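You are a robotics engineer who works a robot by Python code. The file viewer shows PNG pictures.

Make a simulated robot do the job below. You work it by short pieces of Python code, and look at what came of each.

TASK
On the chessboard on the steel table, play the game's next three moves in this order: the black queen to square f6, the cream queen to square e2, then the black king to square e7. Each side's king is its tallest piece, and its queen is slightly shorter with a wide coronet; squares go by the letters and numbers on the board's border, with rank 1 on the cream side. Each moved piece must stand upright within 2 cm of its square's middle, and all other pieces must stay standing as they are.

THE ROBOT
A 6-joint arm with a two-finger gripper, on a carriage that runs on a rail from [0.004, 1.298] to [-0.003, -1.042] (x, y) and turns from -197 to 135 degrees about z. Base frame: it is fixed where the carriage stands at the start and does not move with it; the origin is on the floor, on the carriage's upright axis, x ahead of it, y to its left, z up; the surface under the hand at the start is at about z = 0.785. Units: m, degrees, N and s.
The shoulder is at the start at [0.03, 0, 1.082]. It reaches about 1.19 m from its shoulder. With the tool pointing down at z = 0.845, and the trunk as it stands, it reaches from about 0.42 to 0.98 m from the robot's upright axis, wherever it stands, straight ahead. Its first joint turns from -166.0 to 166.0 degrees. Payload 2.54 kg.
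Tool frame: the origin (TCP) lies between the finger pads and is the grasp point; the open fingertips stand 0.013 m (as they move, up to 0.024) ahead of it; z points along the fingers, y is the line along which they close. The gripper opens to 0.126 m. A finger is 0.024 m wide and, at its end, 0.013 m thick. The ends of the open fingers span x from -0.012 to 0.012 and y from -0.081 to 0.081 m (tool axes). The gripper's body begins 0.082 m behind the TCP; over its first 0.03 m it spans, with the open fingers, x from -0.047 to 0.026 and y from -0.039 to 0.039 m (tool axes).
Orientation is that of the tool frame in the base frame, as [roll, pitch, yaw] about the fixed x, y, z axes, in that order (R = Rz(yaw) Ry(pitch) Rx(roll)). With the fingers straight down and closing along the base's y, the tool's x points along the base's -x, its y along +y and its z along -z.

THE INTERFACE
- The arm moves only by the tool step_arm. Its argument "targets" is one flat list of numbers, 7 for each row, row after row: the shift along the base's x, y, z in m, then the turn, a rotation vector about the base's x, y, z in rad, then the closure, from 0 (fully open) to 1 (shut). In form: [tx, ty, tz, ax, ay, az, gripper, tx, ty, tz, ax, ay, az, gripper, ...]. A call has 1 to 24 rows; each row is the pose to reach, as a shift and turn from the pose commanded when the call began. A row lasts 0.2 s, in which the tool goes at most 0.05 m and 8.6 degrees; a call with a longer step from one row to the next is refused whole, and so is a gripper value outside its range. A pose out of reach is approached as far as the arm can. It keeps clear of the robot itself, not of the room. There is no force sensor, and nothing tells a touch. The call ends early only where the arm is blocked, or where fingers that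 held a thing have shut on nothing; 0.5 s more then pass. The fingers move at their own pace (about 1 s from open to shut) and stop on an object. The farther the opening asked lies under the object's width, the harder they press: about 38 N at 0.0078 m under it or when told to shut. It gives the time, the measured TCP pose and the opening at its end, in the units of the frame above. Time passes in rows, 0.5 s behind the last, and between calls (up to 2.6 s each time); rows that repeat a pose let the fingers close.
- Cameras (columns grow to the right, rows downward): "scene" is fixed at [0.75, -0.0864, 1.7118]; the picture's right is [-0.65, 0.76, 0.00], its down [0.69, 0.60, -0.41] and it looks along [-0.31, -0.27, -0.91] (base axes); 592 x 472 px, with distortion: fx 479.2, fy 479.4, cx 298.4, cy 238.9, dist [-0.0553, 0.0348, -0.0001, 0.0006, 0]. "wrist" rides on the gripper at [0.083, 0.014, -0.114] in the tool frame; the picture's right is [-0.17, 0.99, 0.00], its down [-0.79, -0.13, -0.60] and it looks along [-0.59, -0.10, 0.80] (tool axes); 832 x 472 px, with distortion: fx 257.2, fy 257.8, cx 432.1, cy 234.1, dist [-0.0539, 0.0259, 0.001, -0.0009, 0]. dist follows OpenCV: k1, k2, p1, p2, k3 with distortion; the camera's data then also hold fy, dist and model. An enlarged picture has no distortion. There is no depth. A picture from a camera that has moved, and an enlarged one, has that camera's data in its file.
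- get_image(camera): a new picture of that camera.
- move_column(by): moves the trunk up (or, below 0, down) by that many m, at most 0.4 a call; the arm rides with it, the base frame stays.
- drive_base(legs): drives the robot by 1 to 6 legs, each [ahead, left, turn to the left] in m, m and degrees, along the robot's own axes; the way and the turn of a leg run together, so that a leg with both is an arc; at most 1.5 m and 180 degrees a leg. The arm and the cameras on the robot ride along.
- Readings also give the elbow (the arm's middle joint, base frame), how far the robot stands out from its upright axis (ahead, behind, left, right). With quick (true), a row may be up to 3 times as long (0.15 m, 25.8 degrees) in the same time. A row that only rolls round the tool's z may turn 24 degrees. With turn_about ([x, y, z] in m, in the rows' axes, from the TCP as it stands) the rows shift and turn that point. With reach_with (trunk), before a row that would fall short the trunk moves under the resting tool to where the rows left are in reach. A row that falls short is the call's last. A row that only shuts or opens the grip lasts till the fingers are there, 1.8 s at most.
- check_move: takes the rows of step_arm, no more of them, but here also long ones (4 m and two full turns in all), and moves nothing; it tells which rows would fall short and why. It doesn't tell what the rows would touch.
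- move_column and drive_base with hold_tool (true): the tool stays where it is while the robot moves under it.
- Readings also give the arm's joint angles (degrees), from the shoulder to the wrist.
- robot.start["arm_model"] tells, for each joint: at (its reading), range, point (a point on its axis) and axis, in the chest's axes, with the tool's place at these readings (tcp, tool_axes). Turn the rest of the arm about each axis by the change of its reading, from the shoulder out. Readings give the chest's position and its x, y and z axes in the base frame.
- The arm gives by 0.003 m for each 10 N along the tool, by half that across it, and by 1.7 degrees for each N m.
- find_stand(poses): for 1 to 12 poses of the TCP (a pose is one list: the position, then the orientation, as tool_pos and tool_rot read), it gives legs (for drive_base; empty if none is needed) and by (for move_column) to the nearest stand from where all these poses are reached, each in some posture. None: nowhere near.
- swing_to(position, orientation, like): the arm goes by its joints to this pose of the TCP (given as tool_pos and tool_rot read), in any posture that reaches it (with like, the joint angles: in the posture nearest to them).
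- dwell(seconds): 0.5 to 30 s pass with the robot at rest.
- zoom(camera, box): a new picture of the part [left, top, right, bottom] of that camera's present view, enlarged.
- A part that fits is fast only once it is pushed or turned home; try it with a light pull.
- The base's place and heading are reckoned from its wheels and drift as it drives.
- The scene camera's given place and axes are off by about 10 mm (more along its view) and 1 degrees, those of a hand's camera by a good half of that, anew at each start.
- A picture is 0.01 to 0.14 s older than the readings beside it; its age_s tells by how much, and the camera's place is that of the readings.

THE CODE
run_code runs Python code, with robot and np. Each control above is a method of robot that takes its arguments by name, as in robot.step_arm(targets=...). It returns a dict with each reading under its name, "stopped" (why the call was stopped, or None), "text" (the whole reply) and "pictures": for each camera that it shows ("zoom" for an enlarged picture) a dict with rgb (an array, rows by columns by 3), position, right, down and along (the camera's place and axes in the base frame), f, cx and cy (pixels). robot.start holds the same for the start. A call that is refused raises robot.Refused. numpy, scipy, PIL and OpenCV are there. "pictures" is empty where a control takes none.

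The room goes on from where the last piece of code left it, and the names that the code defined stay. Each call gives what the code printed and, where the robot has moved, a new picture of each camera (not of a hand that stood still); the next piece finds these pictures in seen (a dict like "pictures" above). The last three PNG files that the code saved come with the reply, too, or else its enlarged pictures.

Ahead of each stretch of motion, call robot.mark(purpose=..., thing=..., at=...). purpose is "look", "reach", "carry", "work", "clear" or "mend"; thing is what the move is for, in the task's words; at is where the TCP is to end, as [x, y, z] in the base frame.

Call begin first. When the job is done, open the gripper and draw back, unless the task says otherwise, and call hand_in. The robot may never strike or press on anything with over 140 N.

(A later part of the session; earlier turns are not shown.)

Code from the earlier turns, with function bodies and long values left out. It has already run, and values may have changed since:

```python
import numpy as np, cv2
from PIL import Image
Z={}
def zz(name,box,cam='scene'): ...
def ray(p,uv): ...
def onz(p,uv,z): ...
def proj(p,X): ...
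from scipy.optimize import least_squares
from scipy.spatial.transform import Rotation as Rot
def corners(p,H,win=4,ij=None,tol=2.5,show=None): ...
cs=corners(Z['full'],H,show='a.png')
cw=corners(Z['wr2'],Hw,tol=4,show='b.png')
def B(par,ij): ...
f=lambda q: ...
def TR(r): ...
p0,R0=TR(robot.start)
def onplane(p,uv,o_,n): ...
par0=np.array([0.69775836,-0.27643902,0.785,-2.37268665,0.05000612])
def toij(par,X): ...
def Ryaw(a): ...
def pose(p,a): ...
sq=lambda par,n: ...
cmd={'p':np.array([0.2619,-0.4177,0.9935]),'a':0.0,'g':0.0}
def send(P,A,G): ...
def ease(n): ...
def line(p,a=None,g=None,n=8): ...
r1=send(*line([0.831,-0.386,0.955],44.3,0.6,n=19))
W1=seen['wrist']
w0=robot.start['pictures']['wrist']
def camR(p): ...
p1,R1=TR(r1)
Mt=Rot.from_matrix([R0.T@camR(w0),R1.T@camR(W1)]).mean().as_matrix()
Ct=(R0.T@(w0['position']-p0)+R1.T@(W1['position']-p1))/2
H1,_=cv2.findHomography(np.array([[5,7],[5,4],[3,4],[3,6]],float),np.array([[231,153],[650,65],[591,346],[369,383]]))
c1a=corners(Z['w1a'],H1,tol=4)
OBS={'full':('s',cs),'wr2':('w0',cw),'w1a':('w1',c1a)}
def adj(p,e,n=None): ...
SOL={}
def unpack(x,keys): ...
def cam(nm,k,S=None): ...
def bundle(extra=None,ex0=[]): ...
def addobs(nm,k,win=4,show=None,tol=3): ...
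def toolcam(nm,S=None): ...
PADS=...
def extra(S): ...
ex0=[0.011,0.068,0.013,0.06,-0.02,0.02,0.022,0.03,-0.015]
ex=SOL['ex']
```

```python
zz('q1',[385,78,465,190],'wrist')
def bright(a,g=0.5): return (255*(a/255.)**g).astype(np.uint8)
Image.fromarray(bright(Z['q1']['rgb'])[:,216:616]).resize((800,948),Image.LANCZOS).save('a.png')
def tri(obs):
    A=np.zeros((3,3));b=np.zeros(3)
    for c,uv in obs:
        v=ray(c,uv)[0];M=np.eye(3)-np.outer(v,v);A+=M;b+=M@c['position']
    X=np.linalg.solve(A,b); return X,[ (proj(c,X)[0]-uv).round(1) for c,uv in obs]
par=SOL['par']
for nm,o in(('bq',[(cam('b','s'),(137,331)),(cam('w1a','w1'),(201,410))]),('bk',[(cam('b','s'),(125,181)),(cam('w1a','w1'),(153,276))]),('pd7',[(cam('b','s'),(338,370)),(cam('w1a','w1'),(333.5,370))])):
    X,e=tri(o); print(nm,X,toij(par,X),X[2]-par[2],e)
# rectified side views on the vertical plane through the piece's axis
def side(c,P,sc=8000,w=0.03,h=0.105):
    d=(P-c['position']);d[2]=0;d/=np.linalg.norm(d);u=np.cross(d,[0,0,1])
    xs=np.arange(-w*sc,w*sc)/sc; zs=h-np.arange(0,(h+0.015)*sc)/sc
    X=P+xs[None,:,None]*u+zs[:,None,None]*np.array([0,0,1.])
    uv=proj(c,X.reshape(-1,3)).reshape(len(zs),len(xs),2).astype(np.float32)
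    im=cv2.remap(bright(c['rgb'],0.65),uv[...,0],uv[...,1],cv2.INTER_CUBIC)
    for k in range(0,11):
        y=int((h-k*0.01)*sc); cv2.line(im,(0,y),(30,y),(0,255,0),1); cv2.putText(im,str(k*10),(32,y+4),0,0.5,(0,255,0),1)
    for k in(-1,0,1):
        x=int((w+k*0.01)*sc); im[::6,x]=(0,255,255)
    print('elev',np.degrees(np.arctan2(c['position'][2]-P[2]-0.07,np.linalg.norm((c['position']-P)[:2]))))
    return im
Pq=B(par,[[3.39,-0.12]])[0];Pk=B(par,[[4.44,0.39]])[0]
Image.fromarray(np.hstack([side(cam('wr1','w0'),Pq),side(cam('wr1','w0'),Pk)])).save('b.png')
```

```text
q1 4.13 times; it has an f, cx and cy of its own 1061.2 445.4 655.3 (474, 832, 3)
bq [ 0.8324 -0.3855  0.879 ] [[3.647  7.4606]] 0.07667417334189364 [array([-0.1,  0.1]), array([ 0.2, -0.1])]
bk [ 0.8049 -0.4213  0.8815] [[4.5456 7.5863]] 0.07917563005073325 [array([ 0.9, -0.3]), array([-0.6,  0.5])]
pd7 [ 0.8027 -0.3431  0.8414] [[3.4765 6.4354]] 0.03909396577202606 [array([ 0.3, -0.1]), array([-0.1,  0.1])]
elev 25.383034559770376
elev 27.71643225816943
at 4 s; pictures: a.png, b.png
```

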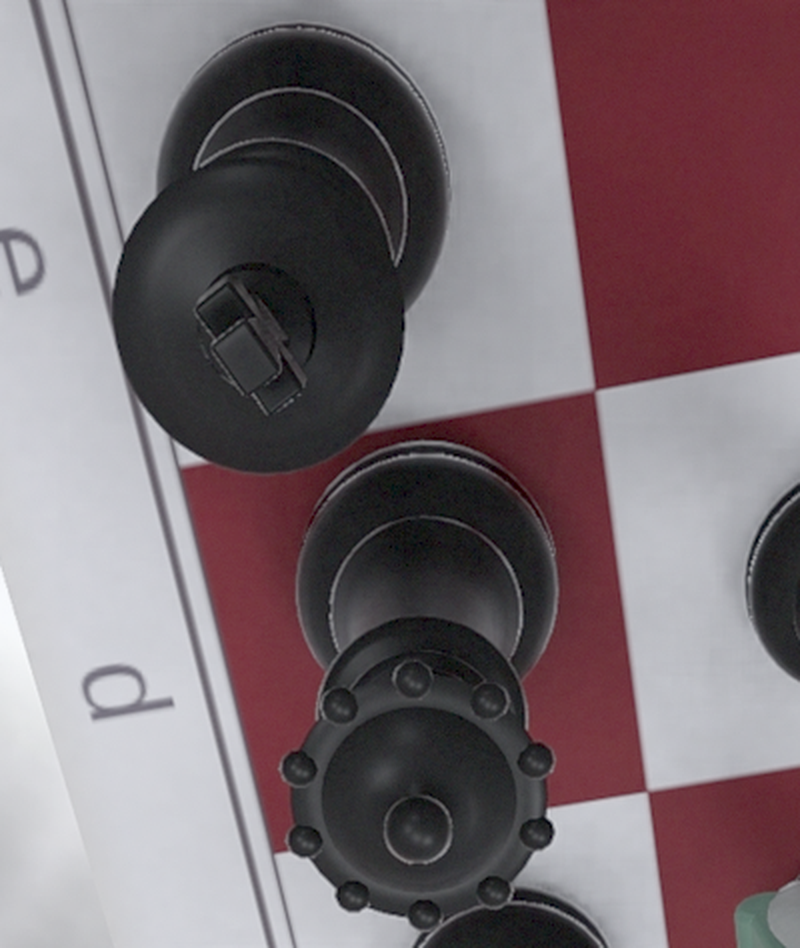

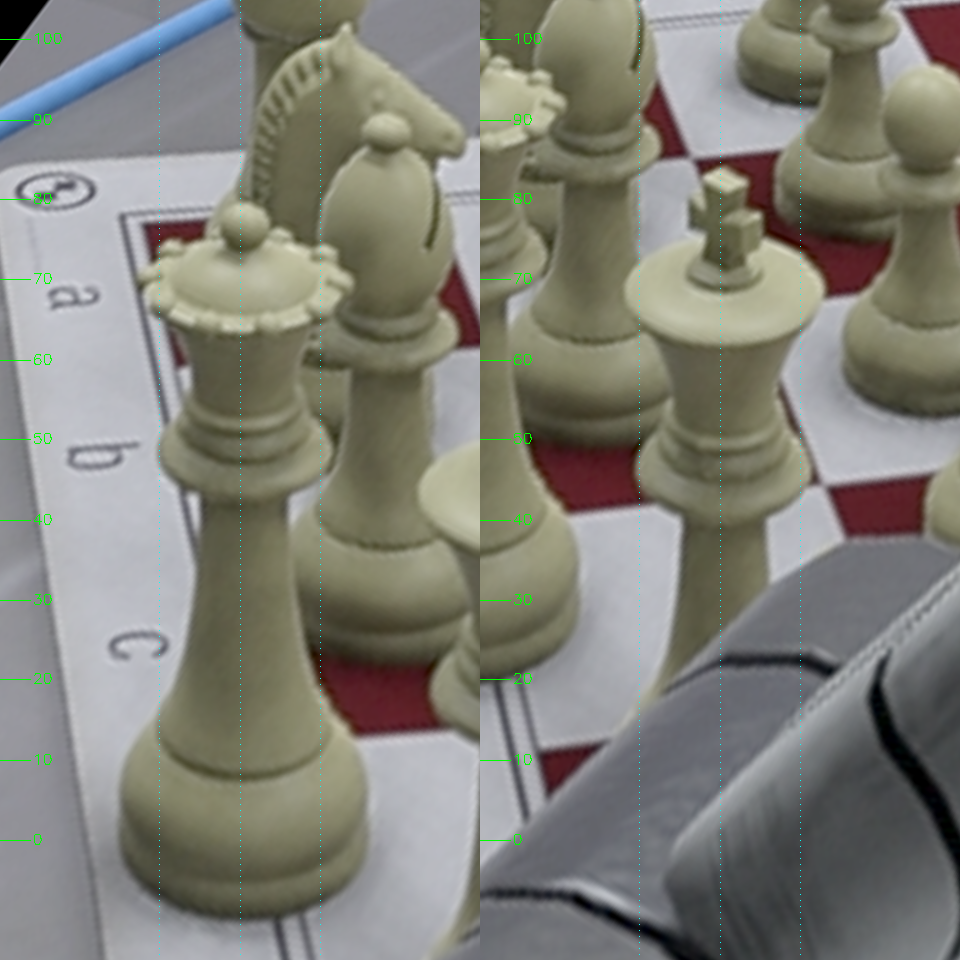

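```python
def toolpose(nm,k):
    c=adj(Z[nm],np.zeros(6),SOL['n'].get(k)); R=camR(c)@Mt.T; return c['position']-R@Ct,R
pt,Rt=toolpose('W1','w1'); print(pt,Rot.from_matrix(Rt).as_euler('xyz',degrees=True))
IJ={'bq':(3.647,7.461),'bk':(4.535,7.58),'wq':(3.39,-0.12)}
Q=B(par,[IJ['bq']])[0]+[0,0,0.079]
tgt=cmd['p']+Q-pt; print(Q,tgt)
assert np.linalg.norm(tgt-[0.8324,-0.3855,0.881])<0.003
robot.mark(purpose='reach',thing='black queen',at=[float(x) for x in tgt])
r2=send(*line(tgt,n=6))
zz('w2a',[330,120,560,330],'wrist')
```

```text
[ 0.8306 -0.3868  0.9554] [ 179.7841   -0.0286 -135.9654]
[ 0.8325 -0.3855  0.8813] [ 0.8328 -0.3847  0.8809]
t: 6.1
tool_pos: [0.8333, -0.3857, 0.8812]
tool_rot: [179.8, -0.1, -135.9]
width: 0.0485
joint angles: [25.6, 65.5, 0.0, 111.3, 0.0, 90.2, -69.6]
elbow: [0.3947, -0.1759, 1.2694]
joints allow a turn about the tool's z of: [240.0, -100.0]
trunk travel left (down, up): [-0.302, 0.188]
robot x, y, heading: [0.0018, 0.0036, -0.0]
stands out: [0.884, 0.238, 1.528, 1.273]
chest position: [-0.0005, 0.001, 1.0813]
chest axes: [[1.0, 0.0, 0.0], [0.0, 1.0, 0.0], [0.0, 0.0, 1.0]]
cmd {'p': array([ 0.8328, -0.3847,  0.8809]), 'a': 44.3, 'g': 0.6}
w2a 2.22 times; it has an f, cx and cy of its own 570.1 385.9 257.9 (474, 832, 3)
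at 6 s; pictures: scene, wrist, 033_zoom.png
```

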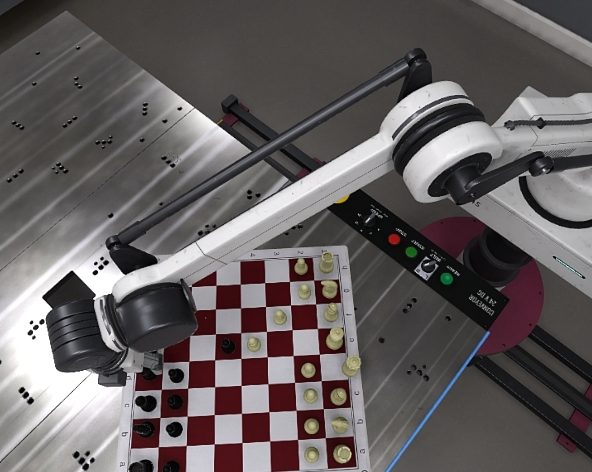

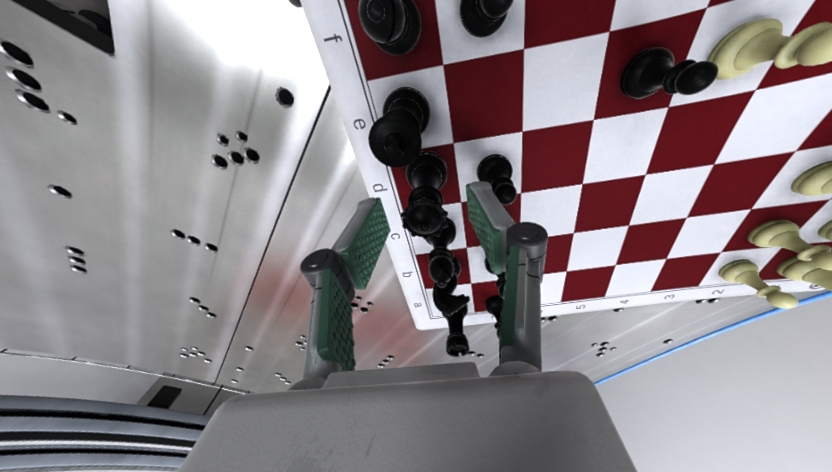

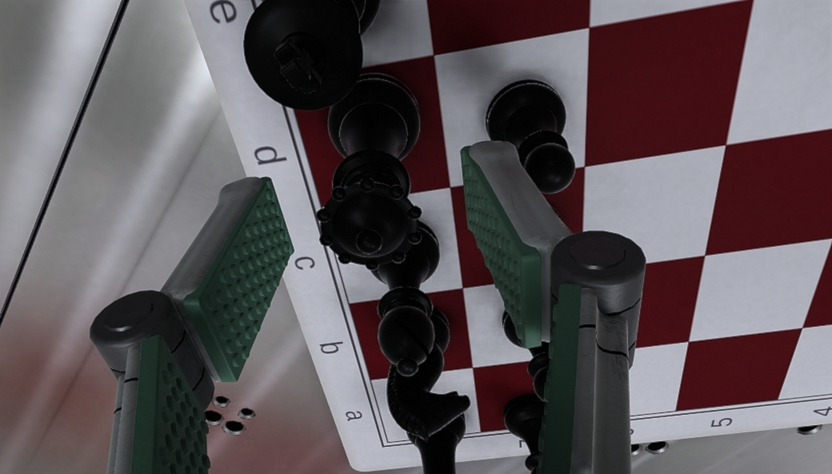

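```python
Z['W2']=seen['wrist']; addobs('W2','w2',3); addobs('w2a','w2',tol=6); bundle(extra,ex0); par=SOL['par']
X,e=tri([(cam('b','s'),(137,331)),(cam('w1a','w1'),(201,410)),(cam('w2a','w2'),(368.5,242))]); print(X,toij(par,X),X[2]-par[2],e)
pt,Rt=toolpose('W2','w2'); print('tool',pt,'ball in tool',Rt.T@(X-pt),'tcp over board',pt[2]-par[2])
```

```text
W2 17
w2a 7
par [ 0.6993 -0.2749  0.8028 -2.3657  0.0498] -135.54484685232268 sd [0.0011 0.0006 0.0023 0.0016 0.0001]
es [ 0.0049 -0.0028 -0.0131  0.0025 -0.007  -0.0047] ew [ 0.0046  0.0022  0.006   0.0071 -0.0017 -0.0011] sd [0.0002 0.0009 0.0025 0.0011 0.0013 0.0011]
{'w0': array([ 0.0002, -0.0001,  0.0001, -0.0013,  0.0013, -0.0006]), 'w1': array([ 0.0001,  0.0001,  0.0007, -0.0004,  0.0007, -0.0015]), 'w2': array([-0.0003, -0.    , -0.0009,  0.0022, -0.0005,  0.0014])} ex [ 0.012   0.0699  0.0122  0.056  -0.0334  0.0248  0.0217  0.0311 -0.0255] rms 1.3081807724371932
[ 0.8326 -0.3856  0.8799] [[3.6464 7.4598]] 0.07712129551868052 [array([-0.5, -0. ]), array([0.3, 0.6]), array([ 0.3, -0.9])]
tool [ 0.8341 -0.3842  0.8809] ball in tool [0.002  0.0001 0.001 ] tcp over board 0.07808709167730032
at 6 s; pictures: none, as the robot has not moved
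```

```python
r3=send([cmd['p']],[cmd['a']],[0.85])
zz('w3a',[330,120,560,330],'wrist')
```

```text
t: 6.8
tool_pos: [0.8332, -0.3857, 0.8811]
tool_rot: [179.9, -0.1, -135.5]
width: 0.0196
joint angles: [25.6, 65.5, 0.0, 111.3, 0.0, 90.2, -70.1]
elbow: [0.3947, -0.1759, 1.2694]
joints allow a turn about the tool's z of: [240.0, -100.0]
trunk travel left (down, up): [-0.302, 0.188]
robot x, y, heading: [0.0018, 0.0036, -0.0]
stands out: [0.884, 0.238, 1.528, 1.273]
chest position: [-0.0005, 0.001, 1.0813]
chest axes: [[1.0, 0.0, 0.0], [0.0, 1.0, 0.0], [0.0, 0.0, 1.0]]
cmd {'p': array([ 0.8328, -0.3847,  0.8809]), 'a': 44.3, 'g': 0.85}
w3a 2.22 times; it has an f, cx and cy of its own 570.1 385.9 257.9 (474, 832, 3)
at 7 s; pictures: scene, wrist, 036_zoom.png
```

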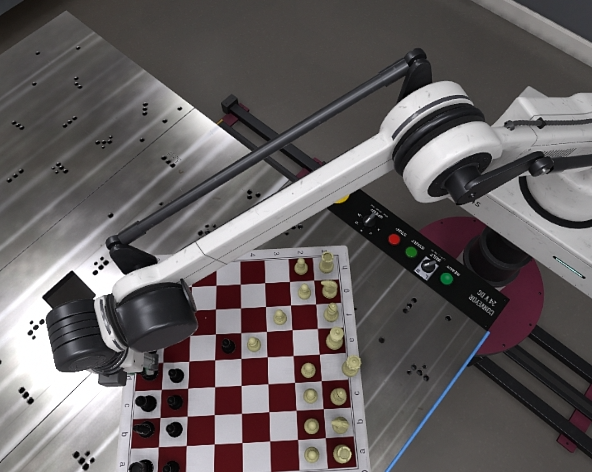

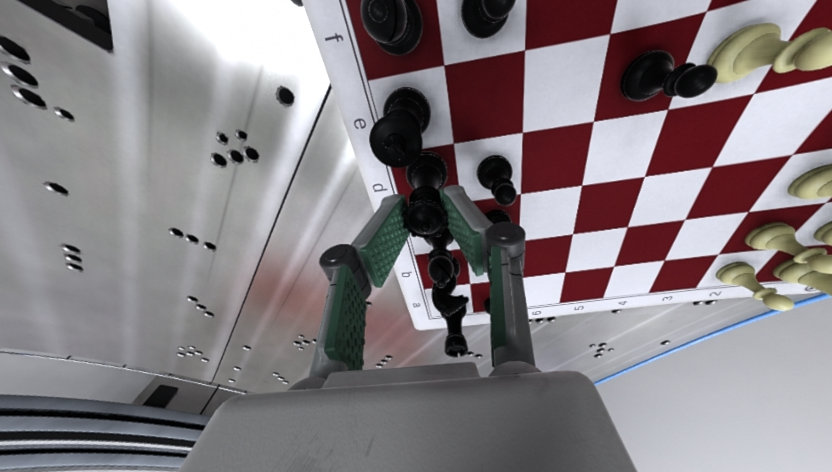

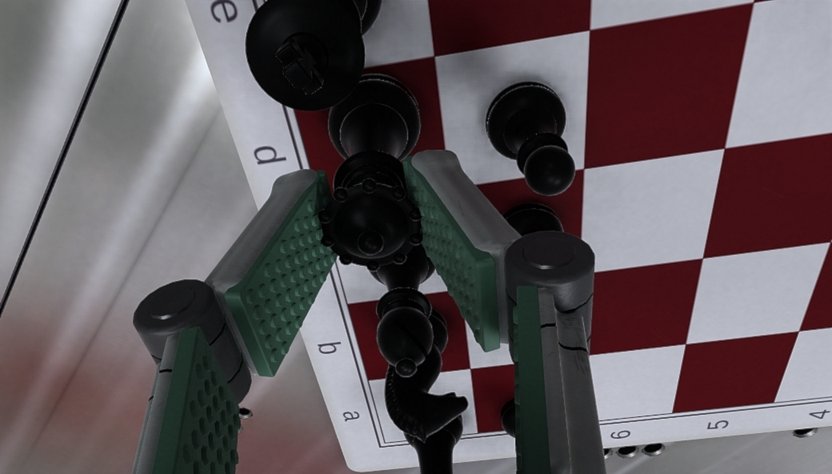

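```python
zz('w3b',[380,170,480,260],'wrist')
Image.fromarray(bright(Z['w3b']['rgb'],0.6)).save('a.png')
c=toolcam('w3a')
print(onplane(c,[[326,172],[240,293],[404,162],[479,264]],np.array([0.012,0,0]),np.array([1.,0,0])))
```

```text
w3b 5.24 times; it has an f, cx and cy of its own 1349.0 426.9 337.5 (474, 832, 3)
[[ 0.012  -0.0097  0.0199]
 [ 0.012  -0.0226 -0.0256]
 [ 0.012   0.0104  0.019 ]
 [ 0.012   0.0232 -0.0263]]
at 7 s; pictures: a.png
```

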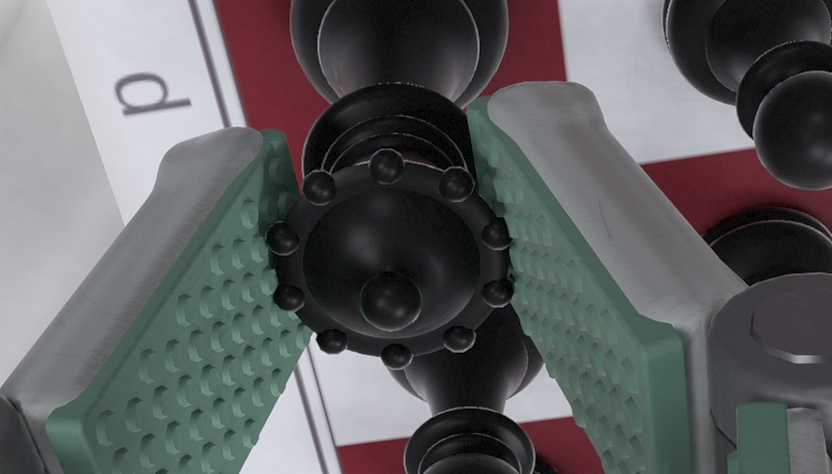

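```python
def ss(t): t=np.clip(t,0,1); return t*t*(3-2*t)
def arch(p,ztop,n,up,mid,down,a=None,g=None,gs=None,as_=None):
    a=cmd['a'] if a is None else a; g=cmd['g'] if g is None else g
    p=np.array(p,float); s=cmd['p']; P=[];A=[];G=[]; gs=gs or mid; as_=as_ or mid
    fr=lambda k,r: ss((k-r[0])/(r[1]-r[0]))
    for k in range(1,n+1):
        q=s+(p-s)*fr(k,mid); q[2]=s[2]+(ztop-s[2])*fr(k,up)+(p[2]-ztop)*fr(k,down)
        P.append(q);A.append(cmd['a']+(a-cmd['a'])*fr(k,as_));G.append(cmd['g']+(g-cmd['g'])*fr(k,gs))
    return P,A,G
pick=cmd['p'].copy()
place=pick+sq(par,'f6')-B(par,[IJ['bq']])[0]
robot.mark(purpose='carry',thing='black queen',at=[float(x) for x in place])
cmd['g']=0.895
P,A,G=arch(place+[0,0,0.02],pick[2]+0.10,14,(0,6),(3,11),(8.5,14))
print(np.array(P)-pick)
r4=send([pick]+P,[cmd['a']]+A,[0.895]+G)
zz('w4a',[330,90,560,300],'wrist')
```

```text
[[ 0.      0.      0.0074]
 [ 0.      0.      0.0259]
 [ 0.      0.      0.05  ]
 [-0.0058  0.0002  0.0741]
 [-0.021   0.0008  0.0926]
 [-0.0425  0.0016  0.1   ]
 [-0.0672  0.0025  0.1   ]
 [-0.0918  0.0035  0.1   ]
 [-0.1134  0.0043  0.0981]
 [-0.1286  0.0049  0.0854]
 [-0.1343  0.0051  0.0654]
 [-0.1343  0.0051  0.044 ]
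 [-0.1343  0.0051  0.027 ]
 [-0.1343  0.0051  0.02  ]]
t: 10.7
tool_pos: [0.6986, -0.3804, 0.9017]
tool_rot: [179.9, -0.1, -135.5]
width: 0.0189
joint angles: [29.6, 48.5, 0.0, 125.7, 0.0, 90.2, -74.1]
elbow: [0.3213, -0.1681, 1.3794]
joints allow a turn about the tool's z of: [240.0, -90.0]
trunk travel left (down, up): [-0.302, 0.188]
robot x, y, heading: [0.0018, 0.0036, -0.0]
stands out: [0.752, 0.238, 1.528, 1.273]
chest position: [-0.0004, 0.001, 1.0813]
chest axes: [[1.0, 0.0, -0.0001], [0.0, 1.0, 0.0], [0.0001, 0.0, 1.0]]
cmd {'p': array([ 0.6985, -0.3796,  0.9009]), 'a': 44.3, 'g': 0.895}
w4a 2.21 times; it has an f, cx and cy of its own 568.5 385.9 326.1 (474, 832, 3)
at 11 s; pictures: scene, wrist, 040_zoom.png
```

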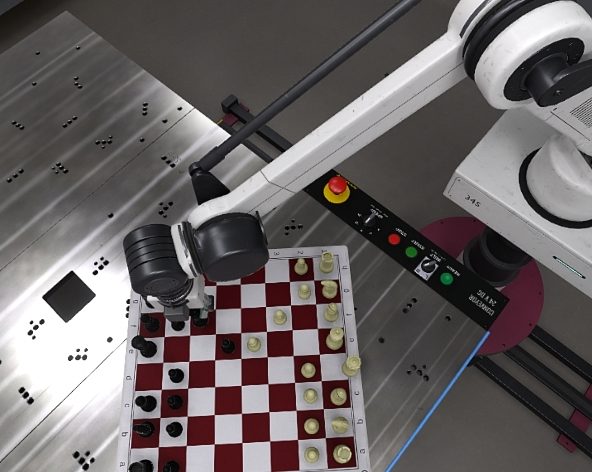

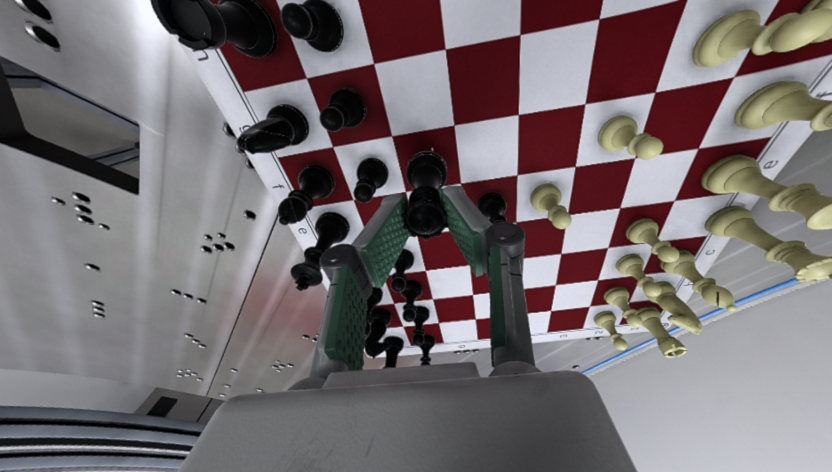

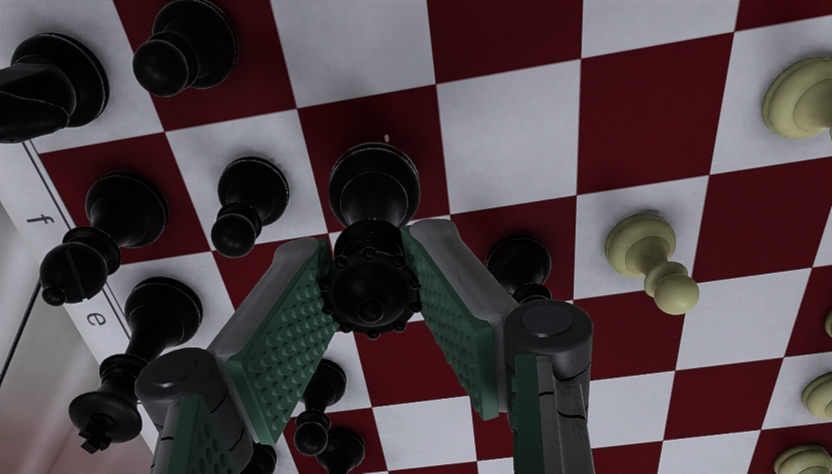

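```python
Z['W4']=seen['wrist']; addobs('W4','w4',3); addobs('w4a','w4',tol=6); bundle(extra,ex0); par=SOL['par']
for nm,k in(('W2','w2'),('W4','w4')):
    pt,Rt=toolpose(nm,k); print(pt,toij(par,pt),pt[2]-par[2])
zz('w4b',[680,130,832,310],'wrist')
Image.fromarray(np.hstack([side(cam('w4b','w4'),B(par,[IJ['wq']])[0]),side(cam('w4a','w4'),B(par,[IJ['bk']])[0])])).save('b.png')
```

```text
W4 29
w4a 13
par [ 0.6993 -0.2748  0.8031 -2.3656  0.0498] -135.53786861943286 sd [0.001  0.0006 0.0022 0.0015 0.0001]
es [ 0.0049 -0.0029 -0.0133  0.0025 -0.0071 -0.0048] ew [ 0.0047  0.0022  0.0061  0.0071 -0.002  -0.0011] sd [0.0002 0.0009 0.0023 0.0009 0.0012 0.0011]
{'w0': array([ 0.0003, -0.0001,  0.0003, -0.0011,  0.001 , -0.0004]), 'w1': array([ 0.0002,  0.0001,  0.0011, -0.0002,  0.0008, -0.0013]), 'w2': array([-0.0003,  0.    , -0.0005,  0.0025, -0.0004,  0.0016]), 'w4': array([-0.0002, -0.    , -0.0009, -0.0009, -0.0001, -0.0007])} ex [ 0.012   0.0699  0.0122  0.0559 -0.0334  0.0248  0.0217  0.031  -0.0255] rms 1.236516996989863
[ 0.8341 -0.3841  0.8812] [[3.6067 7.4611]] 0.07810495609633339
[ 0.6993 -0.3804  0.903 ] [[5.4844 5.5119]] 0.09984852166407365
w4b 2.56 times; it has an f, cx and cy of its own 658.2 -357.8 274.7 (474, 832, 3)
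elev 23.61572222725449
elev 39.11400276273154
at 11 s; pictures: b.png
```

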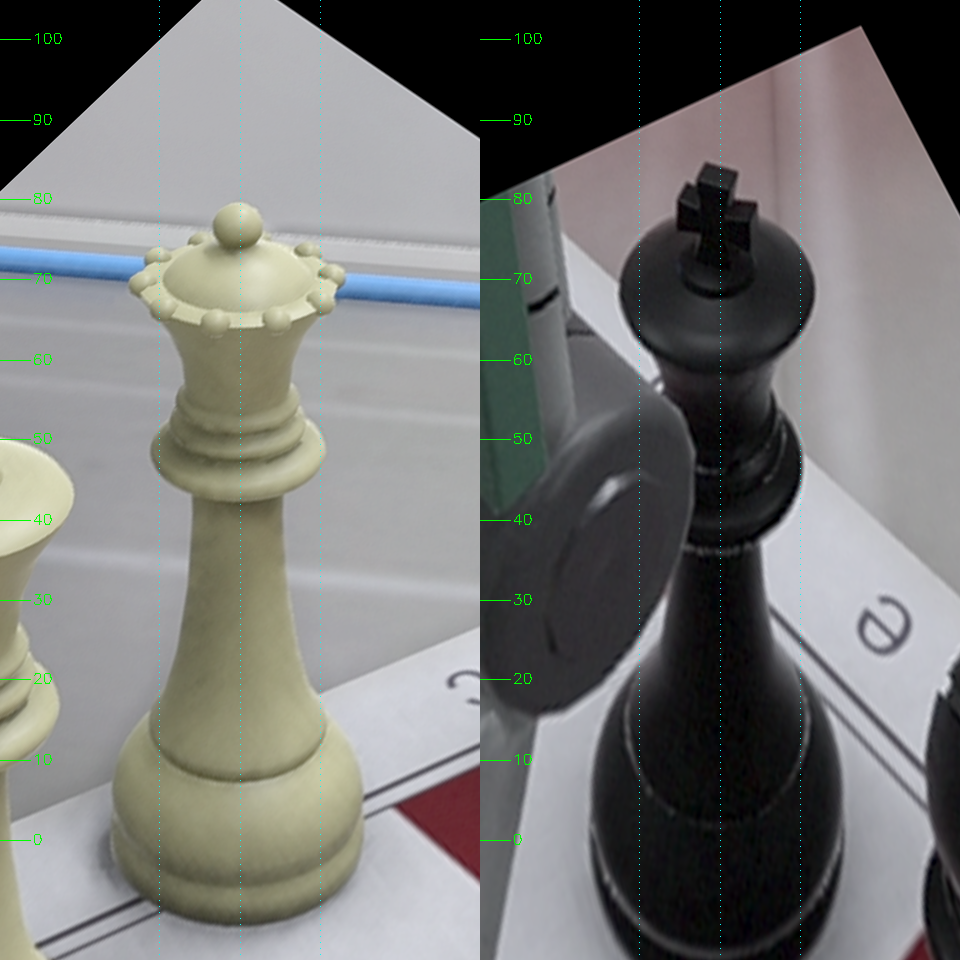

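```python
place=cmd['p']+[0,0,-0.021]
r5=send(*line(place,n=4))
zz('w5a',[330,90,560,300],'wrist')
assert r5['stopped'] is None
robot.mark(purpose='clear',thing='black queen',at=[float(x) for x in place+[0,0,0.06]])
r6=send([place],[cmd['a']],[0.62])
zz('w6a',[330,90,560,300],'wrist')
```

```text
t: 11.7
tool_pos: [0.7001, -0.3806, 0.8824]
tool_rot: [179.9, -0.1, -135.5]
width: 0.0189
joint angles: [29.7, 50.1, 0.0, 127.6, 0.0, 90.2, -74.2]
elbow: [0.3251, -0.1688, 1.371]
joints allow a turn about the tool's z of: [240.0, -90.0]
trunk travel left (down, up): [-0.302, 0.188]
robot x, y, heading: [0.0018, 0.0036, -0.0]
stands out: [0.751, 0.238, 1.528, 1.273]
chest position: [-0.0006, 0.001, 1.0813]
chest axes: [[1.0, 0.0, 0.0001], [0.0, 1.0, -0.0001], [-0.0001, 0.0001, 1.0]]
cmd {'p': array([ 0.6985, -0.3796,  0.8799]), 'a': 44.3, 'g': 0.895}
w5a 2.21 times; it has an f, cx and cy of its own 568.5 385.9 326.1 (474, 832, 3)
t: 12.5
tool_pos: [0.6981, -0.3807, 0.8805]
tool_rot: [180.0, 0.0, -135.5]
width: 0.0469
joint angles: [29.7, 50.1, 0.0, 127.7, 0.0, 90.1, -74.2]
elbow: [0.3256, -0.1709, 1.3677]
joints allow a turn about the tool's z of: [240.0, -90.0]
trunk travel left (down, up): [-0.302, 0.188]
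robot x, y, heading: [0.0018, 0.0036, -0.0]
stands out: [0.751, 0.238, 1.528, 1.273]
chest position: [-0.0005, 0.001, 1.0813]
chest axes: [[1.0, 0.0, 0.0], [0.0, 1.0, 0.0], [0.0, 0.0, 1.0]]
cmd {'p': array([ 0.6985, -0.3796,  0.8799]), 'a': 44.3, 'g': 0.62}
w6a 2.21 times; it has an f, cx and cy of its own 568.5 385.9 326.1 (474, 832, 3)
at 13 s; pictures: scene, wrist, 044_zoom.png, 046_zoom.png
```

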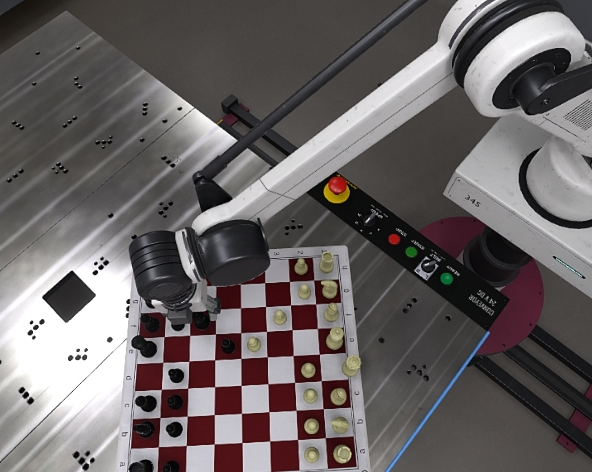

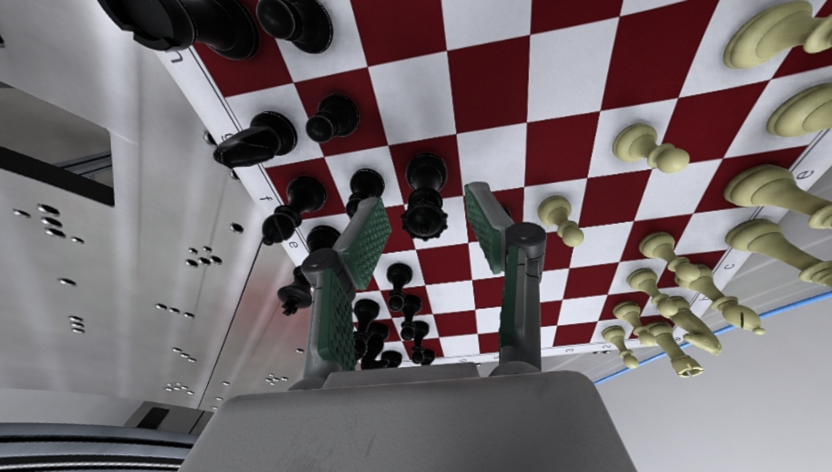

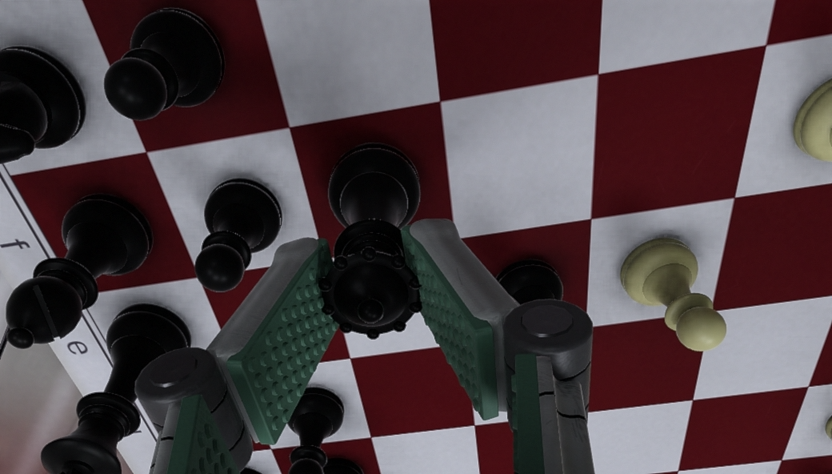

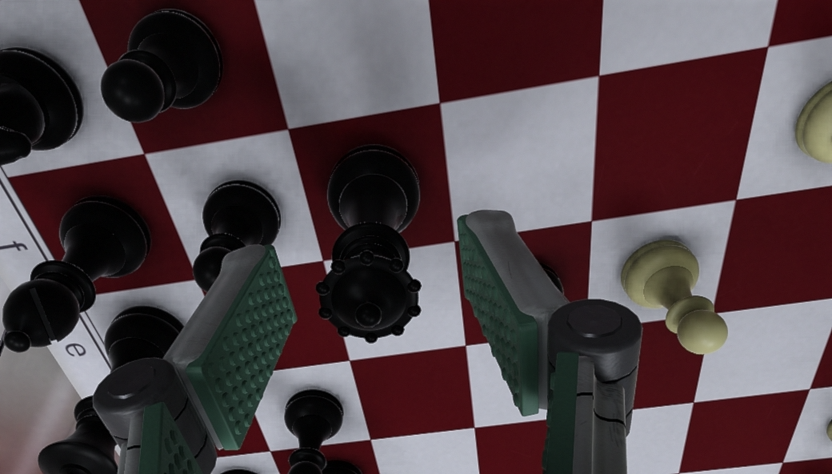

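```python
off=np.array([-0.0006,0.0003,0])
tgt=B(par,[IJ['wq']])[0]+off; tgt[2]=0.8805
robot.mark(purpose='reach',thing='cream queen',at=[float(x) for x in tgt])
P,A,G=arch(tgt,0.945,17,(0,5),(2.5,13),(11,17))
print(np.c_[toij(par,np.array(P)),np.array(P)[:,2]-par[2]-0.024])
r7=send(P,A,G)
zz('w7a',[330,90,560,300],'wrist')
```

```text
[[ 5.4855  5.489   0.0595]
 [ 5.4855  5.489   0.0757]
 [ 5.4717  5.452   0.095 ]
 [ 5.3696  5.1776  0.1111]
 [ 5.1863  4.6847  0.1179]
 [ 4.9433  4.0315  0.1179]
 [ 4.6624  3.2764  0.1179]
 [ 4.3653  2.4775  0.1179]
 [ 4.0736  1.6932  0.1179]
 [ 3.8089  0.9818  0.1179]
 [ 3.5931  0.4015  0.1179]
 [ 3.4477  0.0105  0.1131]
 [ 3.3944 -0.1327  0.1012]
 [ 3.3944 -0.1327  0.0856]
 [ 3.3944 -0.1327  0.0701]
 [ 3.3944 -0.1327  0.0582]
 [ 3.3944 -0.1327  0.0534]]
t: 16.6
tool_pos: [0.5775, -0.1087, 0.8806]
tool_rot: [-179.9, -0.2, -135.6]
width: 0.0498
joint angles: [11.0, 31.4, 0.0, 147.1, -0.3, 90.0, -55.5]
elbow: [0.258, -0.0445, 1.464]
joints allow a turn about the tool's z of: [220.0, -110.0]
trunk travel left (down, up): [-0.302, 0.188]
robot x, y, heading: [0.0018, 0.0036, -0.0]
stands out: [0.623, 0.238, 1.528, 1.273]
chest position: [-0.0007, 0.001, 1.0813]
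chest axes: [[1.0, 0.0, 0.0002], [0.0, 1.0, 0.0], [-0.0002, 0.0, 1.0]]
cmd {'p': array([ 0.5767, -0.1067,  0.8805]), 'a': 44.3, 'g': 0.62}
w7a 2.21 times; it has an f, cx and cy of its own 568.5 385.9 326.1 (474, 832, 3)
at 17 s; pictures: scene, wrist, 049_zoom.png
```

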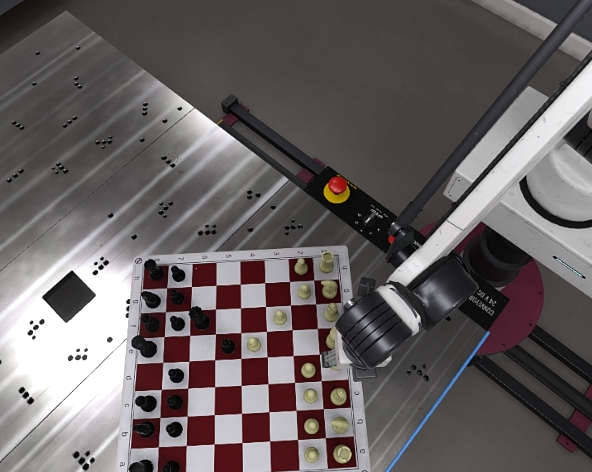

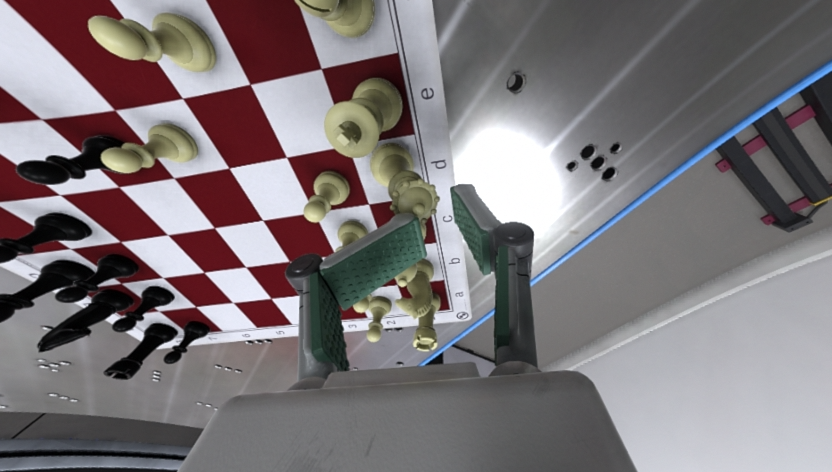

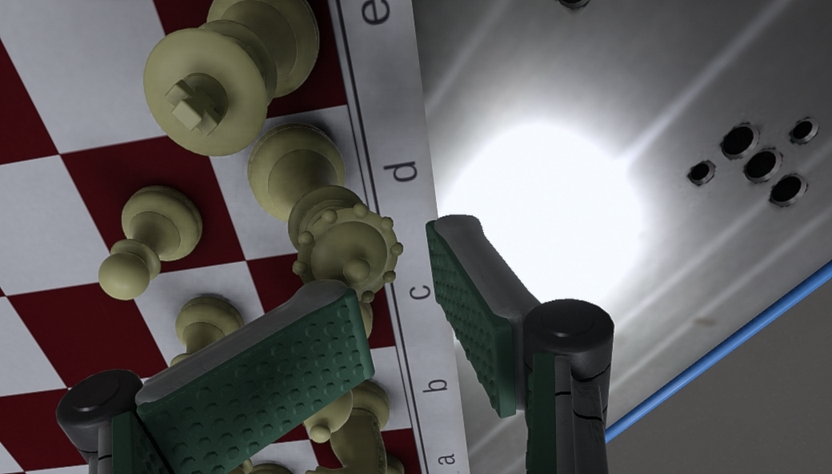

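```python
Z['W7']=seen['wrist']
zz('w7b',[350,130,490,270],'wrist'); zz('s7',[300,320,400,400]); zz('w7c',[270,160,560,400],'wrist')
```

```text
w7b 3.35 times; it has an f, cx and cy of its own 862.4 456.9 353.0 (474, 832, 3)
s7 5.87 times; it has an f, cx and cy of its own 2813.8 -9.2 -476.8 (476, 592, 3)
w7c 1.93 times; it has an f, cx and cy of its own 497.1 449.4 145.9 (474, 832, 3)
at 17 s; pictures: 051_zoom.png, 052_zoom.png, 053_zoom.png
```

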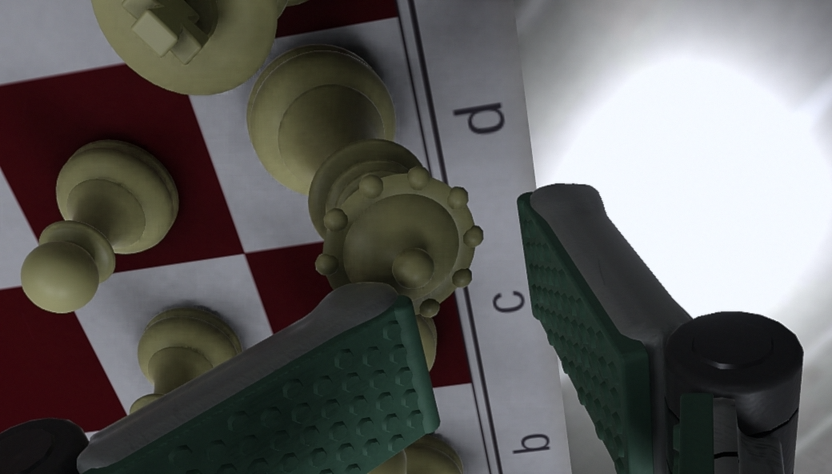

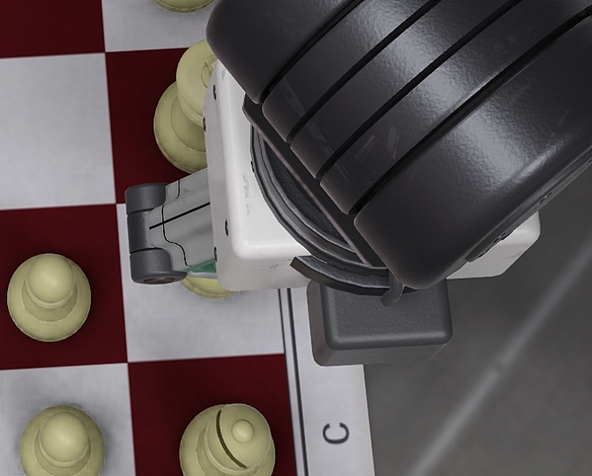

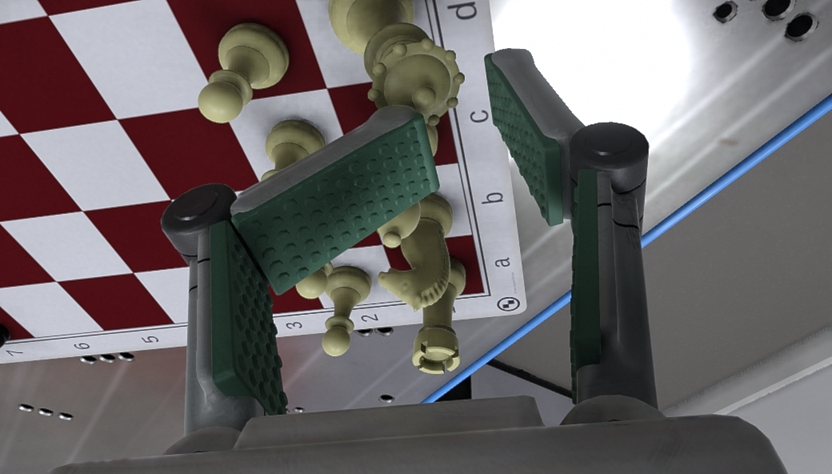

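```python
import os; print(sorted(os.listdir('.')))
addobs('W7','w7',3,tol=4); addobs('w7a','w7',tol=8); bundle(extra,ex0); par=SOL['par']
c=cam('w7b','w7'); pt,Rt=toolpose('W7','w7'); print('tool',toij(par,pt),pt[2]-par[2])
beads=np.array([[326,264],[335,219],[371,186],[418,177],[459,197],[474,237],[463,278],[429,308]],float)
def qf(x):
    R=Rot.from_rotvec([x[2],x[3],0]).as_matrix(); t=np.hypot(x[2],x[3])
    o=np.array([x[0],x[1],par[2]+0.0152*np.sin(t)])
    ang=x[4]-np.arange(8)*2*np.pi/10
    Bd=o+np.c_[x[5]*np.cos(ang),x[5]*np.sin(ang),0.0697+0*ang]@R.T
    return np.r_[(proj(c,Bd)-beads).ravel(),proj(c,o+R@[0,0,0.0768])[0]-[413,268],(proj(c,o+R@[0,0,0.004])[0]-[321,120])/2]
s=min((least_squares(qf,[0.59,-0.13,0.1,0.1,a,0.012],x_scale=[.01,.01,.1,.1,1,.01]) for a in range(6)),key=lambda s:s.cost)
R=Rot.from_rotvec([s.x[2],s.x[3],0]).as_matrix(); o=np.r_[s.x[:2],par[2]]
print(s.x,s.fun.round(1),'tilt',np.degrees(np.hypot(*s.x[2:4])),'base',toij(par,o),'top',toij(par,o+R@[0,0,0.077]))
print('finger',onplane(toolcam('w7c'),[[422,114],[243,222],[485,57],[547,168]],np.array([0.012,0,0]),np.array([1.,0,0])))
print('king',toij(par,onz(cam('w7a','w7'),[[188,114]],par[2]+0.083)),toij(par,onz(cam('w7a','w7'),[[206,91]],par[2]+0.0685)))
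```

```text
['.link', '.mark', '.new', '.shown', 'a.png', 'b.png', 'now.json', 'pics', 'printed.txt']
W7 22
w7a 2
par [ 0.6985 -0.2749  0.8043 -2.3673  0.0499] -135.63652790901043 sd [0.001  0.0006 0.0021 0.0012 0.0001]
es [ 0.0053 -0.0042 -0.0159  0.0025 -0.0063 -0.0033] ew [ 0.0048  0.0018  0.004   0.0048 -0.0023  0.0001] sd [0.0002 0.0009 0.0021 0.0008 0.001  0.001 ]
{'w0': array([-0.0001,  0.    ,  0.0003, -0.0011,  0.0031, -0.0008]), 'w1': array([ 0.0004,  0.0004,  0.0012, -0.0016,  0.002 , -0.0018]), 'w2': array([ 0.    ,  0.0002, -0.0006,  0.0013,  0.0008,  0.0011]), 'w4': array([-0.    ,  0.0005, -0.0009, -0.0024,  0.0014, -0.0012]), 'w7': array([-0.0003, -0.0011, -0.0001,  0.0065, -0.0047,  0.0002])} ex [ 0.0122  0.071   0.0125  0.0569 -0.0337  0.0252  0.0222  0.0316 -0.0257] rms 1.4017004246210416
tool [[ 3.3992 -0.0849]] 0.07755295955843666
[ 0.5854 -0.1353 -0.2294 -0.2327  2.2176 -0.012 ] [-0.3  0.1 -0.3  0.2 -0.1 -0.9  1.1 -0.  -0.6  0.3 -0.  -1.  -0.8 -0.5 -0.2 -0.3  0.8  1.8  0.6  0.6] tilt 18.724023945350165 base [[3.6647 0.4157]] top [[ 3.6738 -0.0794]]
finger [[ 0.012  -0.0011 -0.0051]
 [ 0.012  -0.0377 -0.0373]
 [ 0.012   0.0165  0.0212]
 [ 0.012   0.0262 -0.0324]]
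king [[4.4892 0.383 ]] [[4.4965 0.3901]]
at 17 s; pictures: none, as the robot has not moved
```

```python
up=cmd['p']+[0,0,0.045]
robot.mark(purpose='mend',thing='cream queen',at=[float(x) for x in up])
dz=[0.002,0.005,0.009,0.013,0.017,0.020,0.023,0.026,0.029,0.034,0.041,0.045]
r8=send([cmd['p']+[0,0,d] for d in dz],[cmd['a']]*len(dz),[cmd['g']]*len(dz))
zz('w8a',[290,50,560,290],'wrist'); zz('s8',[280,310,380,390])
```

```text
t: 19.5
tool_pos: [0.5754, -0.1073, 0.9254]
tool_rot: [-179.8, -0.2, -135.5]
width: 0.0465
joint angles: [11.1, 26.2, 0.0, 141.1, -0.3, 89.9, -55.5]
elbow: [0.2229, -0.037, 1.4812]
joints allow a turn about the tool's z of: [220.0, -110.0]
trunk travel left (down, up): [-0.302, 0.188]
robot x, y, heading: [0.0018, 0.0036, -0.0]
stands out: [0.622, 0.238, 1.528, 1.273]
chest position: [-0.0005, 0.001, 1.0813]
chest axes: [[1.0, 0.0, 0.0], [0.0, 1.0, 0.0], [0.0, 0.0, 1.0]]
cmd {'p': array([ 0.5767, -0.1067,  0.9255]), 'a': 44.3, 'g': 0.62}
w8a 1.93 times; it has an f, cx and cy of its own 495.4 429.3 364.6 (474, 832, 3)
s8 5.88 times; it has an f, cx and cy of its own 2819.9 108.8 -418.5 (476, 592, 3)
at 20 s; pictures: scene, wrist, 055_zoom.png, 056_zoom.png
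```

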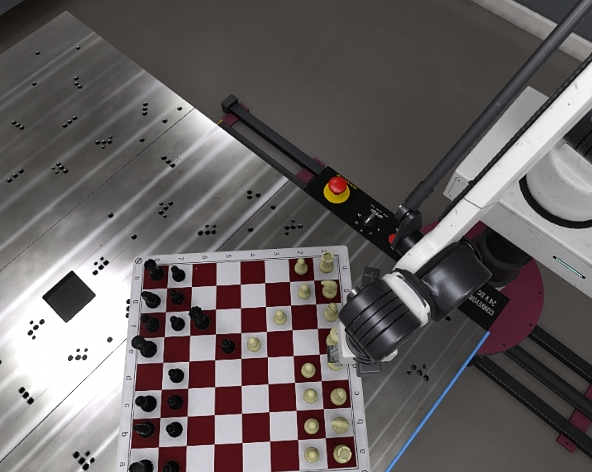

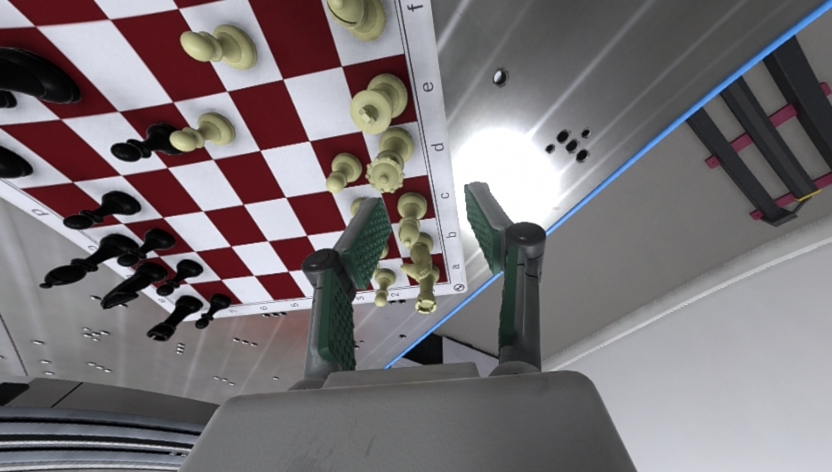

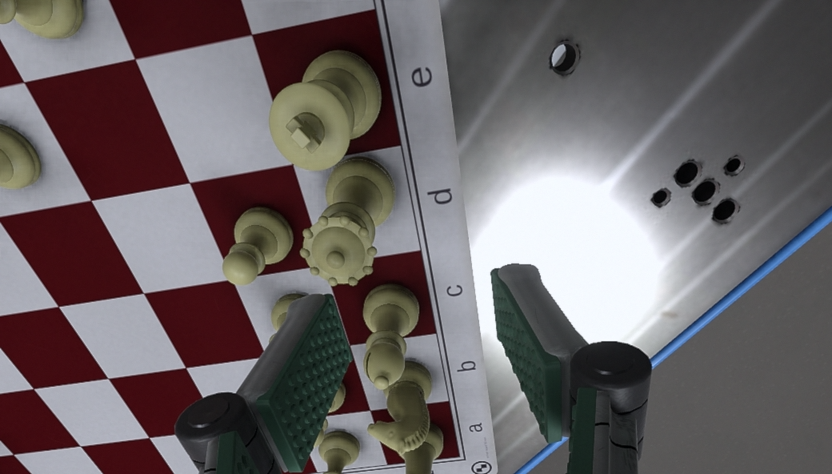

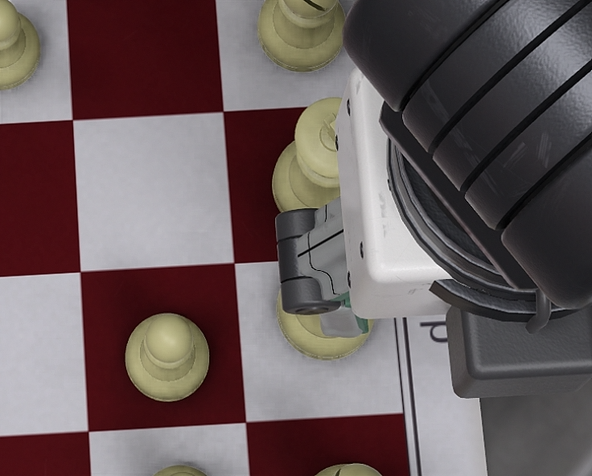

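```python
def local(names):
    # free pose of the hand camera against the board, from pictures of one stand
    n=np.zeros(6)
    for it in range(2):
        C={}
        for nm in names:
            big=Z[nm]['f']>300
            c=corners(Z[nm],lambda a,b:proj(adj(Z[nm],SOL['ew'],n),B(par,[[a,b]]))[0],win=(7 if it==0 else 4) if big else 3,tol=(8 if big else 4) if it==0 else 1.5)
            if len(c): C[nm]=c
        f=lambda n:np.concatenate([(proj(adj(Z[nm],SOL['ew'],n),B(par,c[:,:2]))-c[:,2:]).ravel() for nm,c in C.items()])
        s=least_squares(f,n,x_scale=0.01,loss='soft_l1',f_scale=0.4); n=s.x
    c=adj(Z[names[0]],np.zeros(6),n); R=camR(c)@Mt.T; pt=c['position']-R@Ct
    print('n',n,len(s.fun)//2,'rms',np.sqrt(np.mean(s.fun**2)),'tool',pt,toij(par,pt),pt[2]-par[2])
    return n,pt,R
Z['W8']=seen['wrist']
n2,pt2,Rt2=local(['W2','w2a'])
n8,pt,Rt=local(['W8','w8a'])
c=adj(Z['w8a'],SOL['ew'],n8)
T=onz(c,[[336,259]],par[2]+0.0768)[0]; Bq=onz(c,[[360,191.5]],par[2]+0.004)[0]
print('top',toij(par,T),'base',toij(par,Bq),'scene',toij(par,onz(cam('s8','s'),[[326,309]],par[2]+0.004)))
print('king',toij(par,onz(c,[[299,135]],par[2]+0.083)),toij(par,onz(cam('w','s'),[[321.5,186]],par[2]+0.004)))
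print('shift',T-pt)
```

```text
n [-0.002  -0.0006  0.0001  0.0016 -0.0034  0.0003] 23 rms 0.5201178545585914 tool [ 0.8328 -0.385   0.882 ] [[3.6182 7.4577]] 0.07773521559259755
n [-0.0002  0.0002  0.0003 -0.0025  0.0016 -0.0006] 40 rms 0.20677093027048213 tool [ 0.5766 -0.1076  0.9272] [[ 3.4034 -0.104 ]] 0.12294186710497834
top [[3.6702 0.4282]] base [[3.6869 0.4358]] scene [[3.659 0.433]]
king [[4.486  0.3944]] [[4.4476 0.3939]]
shift [ 0.0091 -0.0283 -0.0461]
at 20 s; pictures: none, as the robot has not moved
```

```python
IJ['wq']=(3.665,0.430)
tgt=cmd['p']+B(par,[IJ['wq']])[0]-pt; tgt[2]=0.8805
robot.mark(purpose='mend',thing='cream queen',at=[float(x) for x in tgt])
r9=send(*line([tgt[0],tgt[1],0.917],n=4))
zz('w9a',[290,50,560,290],'wrist')
n9,pt,Rt=local(['w9a'])
c=adj(Z['w9a'],SOL['ew'],n9); print('expected ball',proj(c,B(par,[IJ['wq']])[0]+[0,0,0.0768]))
```

```text
t: 20.8
tool_pos: [0.5857, -0.1356, 0.9168]
tool_rot: [-179.8, -0.2, -135.5]
width: 0.0465
joint angles: [13.6, 28.6, 0.0, 141.3, -0.2, 90.0, -58.1]
elbow: [0.2395, -0.0502, 1.4752]
joints allow a turn about the tool's z of: [230.0, -110.0]
trunk travel left (down, up): [-0.302, 0.188]
robot x, y, heading: [0.0018, 0.0036, -0.0]
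stands out: [0.632, 0.238, 1.528, 1.273]
chest position: [-0.0004, 0.001, 1.0813]
chest axes: [[1.0, 0.0, -0.0001], [0.0, 1.0, 0.0], [0.0001, 0.0, 1.0]]
cmd {'p': array([ 0.586 , -0.1349,  0.917 ]), 'a': 44.3, 'g': 0.62}
w9a 1.93 times; it has an f, cx and cy of its own 495.4 429.3 364.6 (474, 832, 3)
n [ 0.0005  0.0012  0.0008 -0.002   0.003  -0.0001] 12 rms 0.14618608760601745 tool [ 0.5869 -0.1353  0.9179] [[3.6428 0.4381]] 0.11359196215685197
expected ball [[419.0972 292.0609]]
at 21 s; pictures: scene, wrist, 059_zoom.png
```

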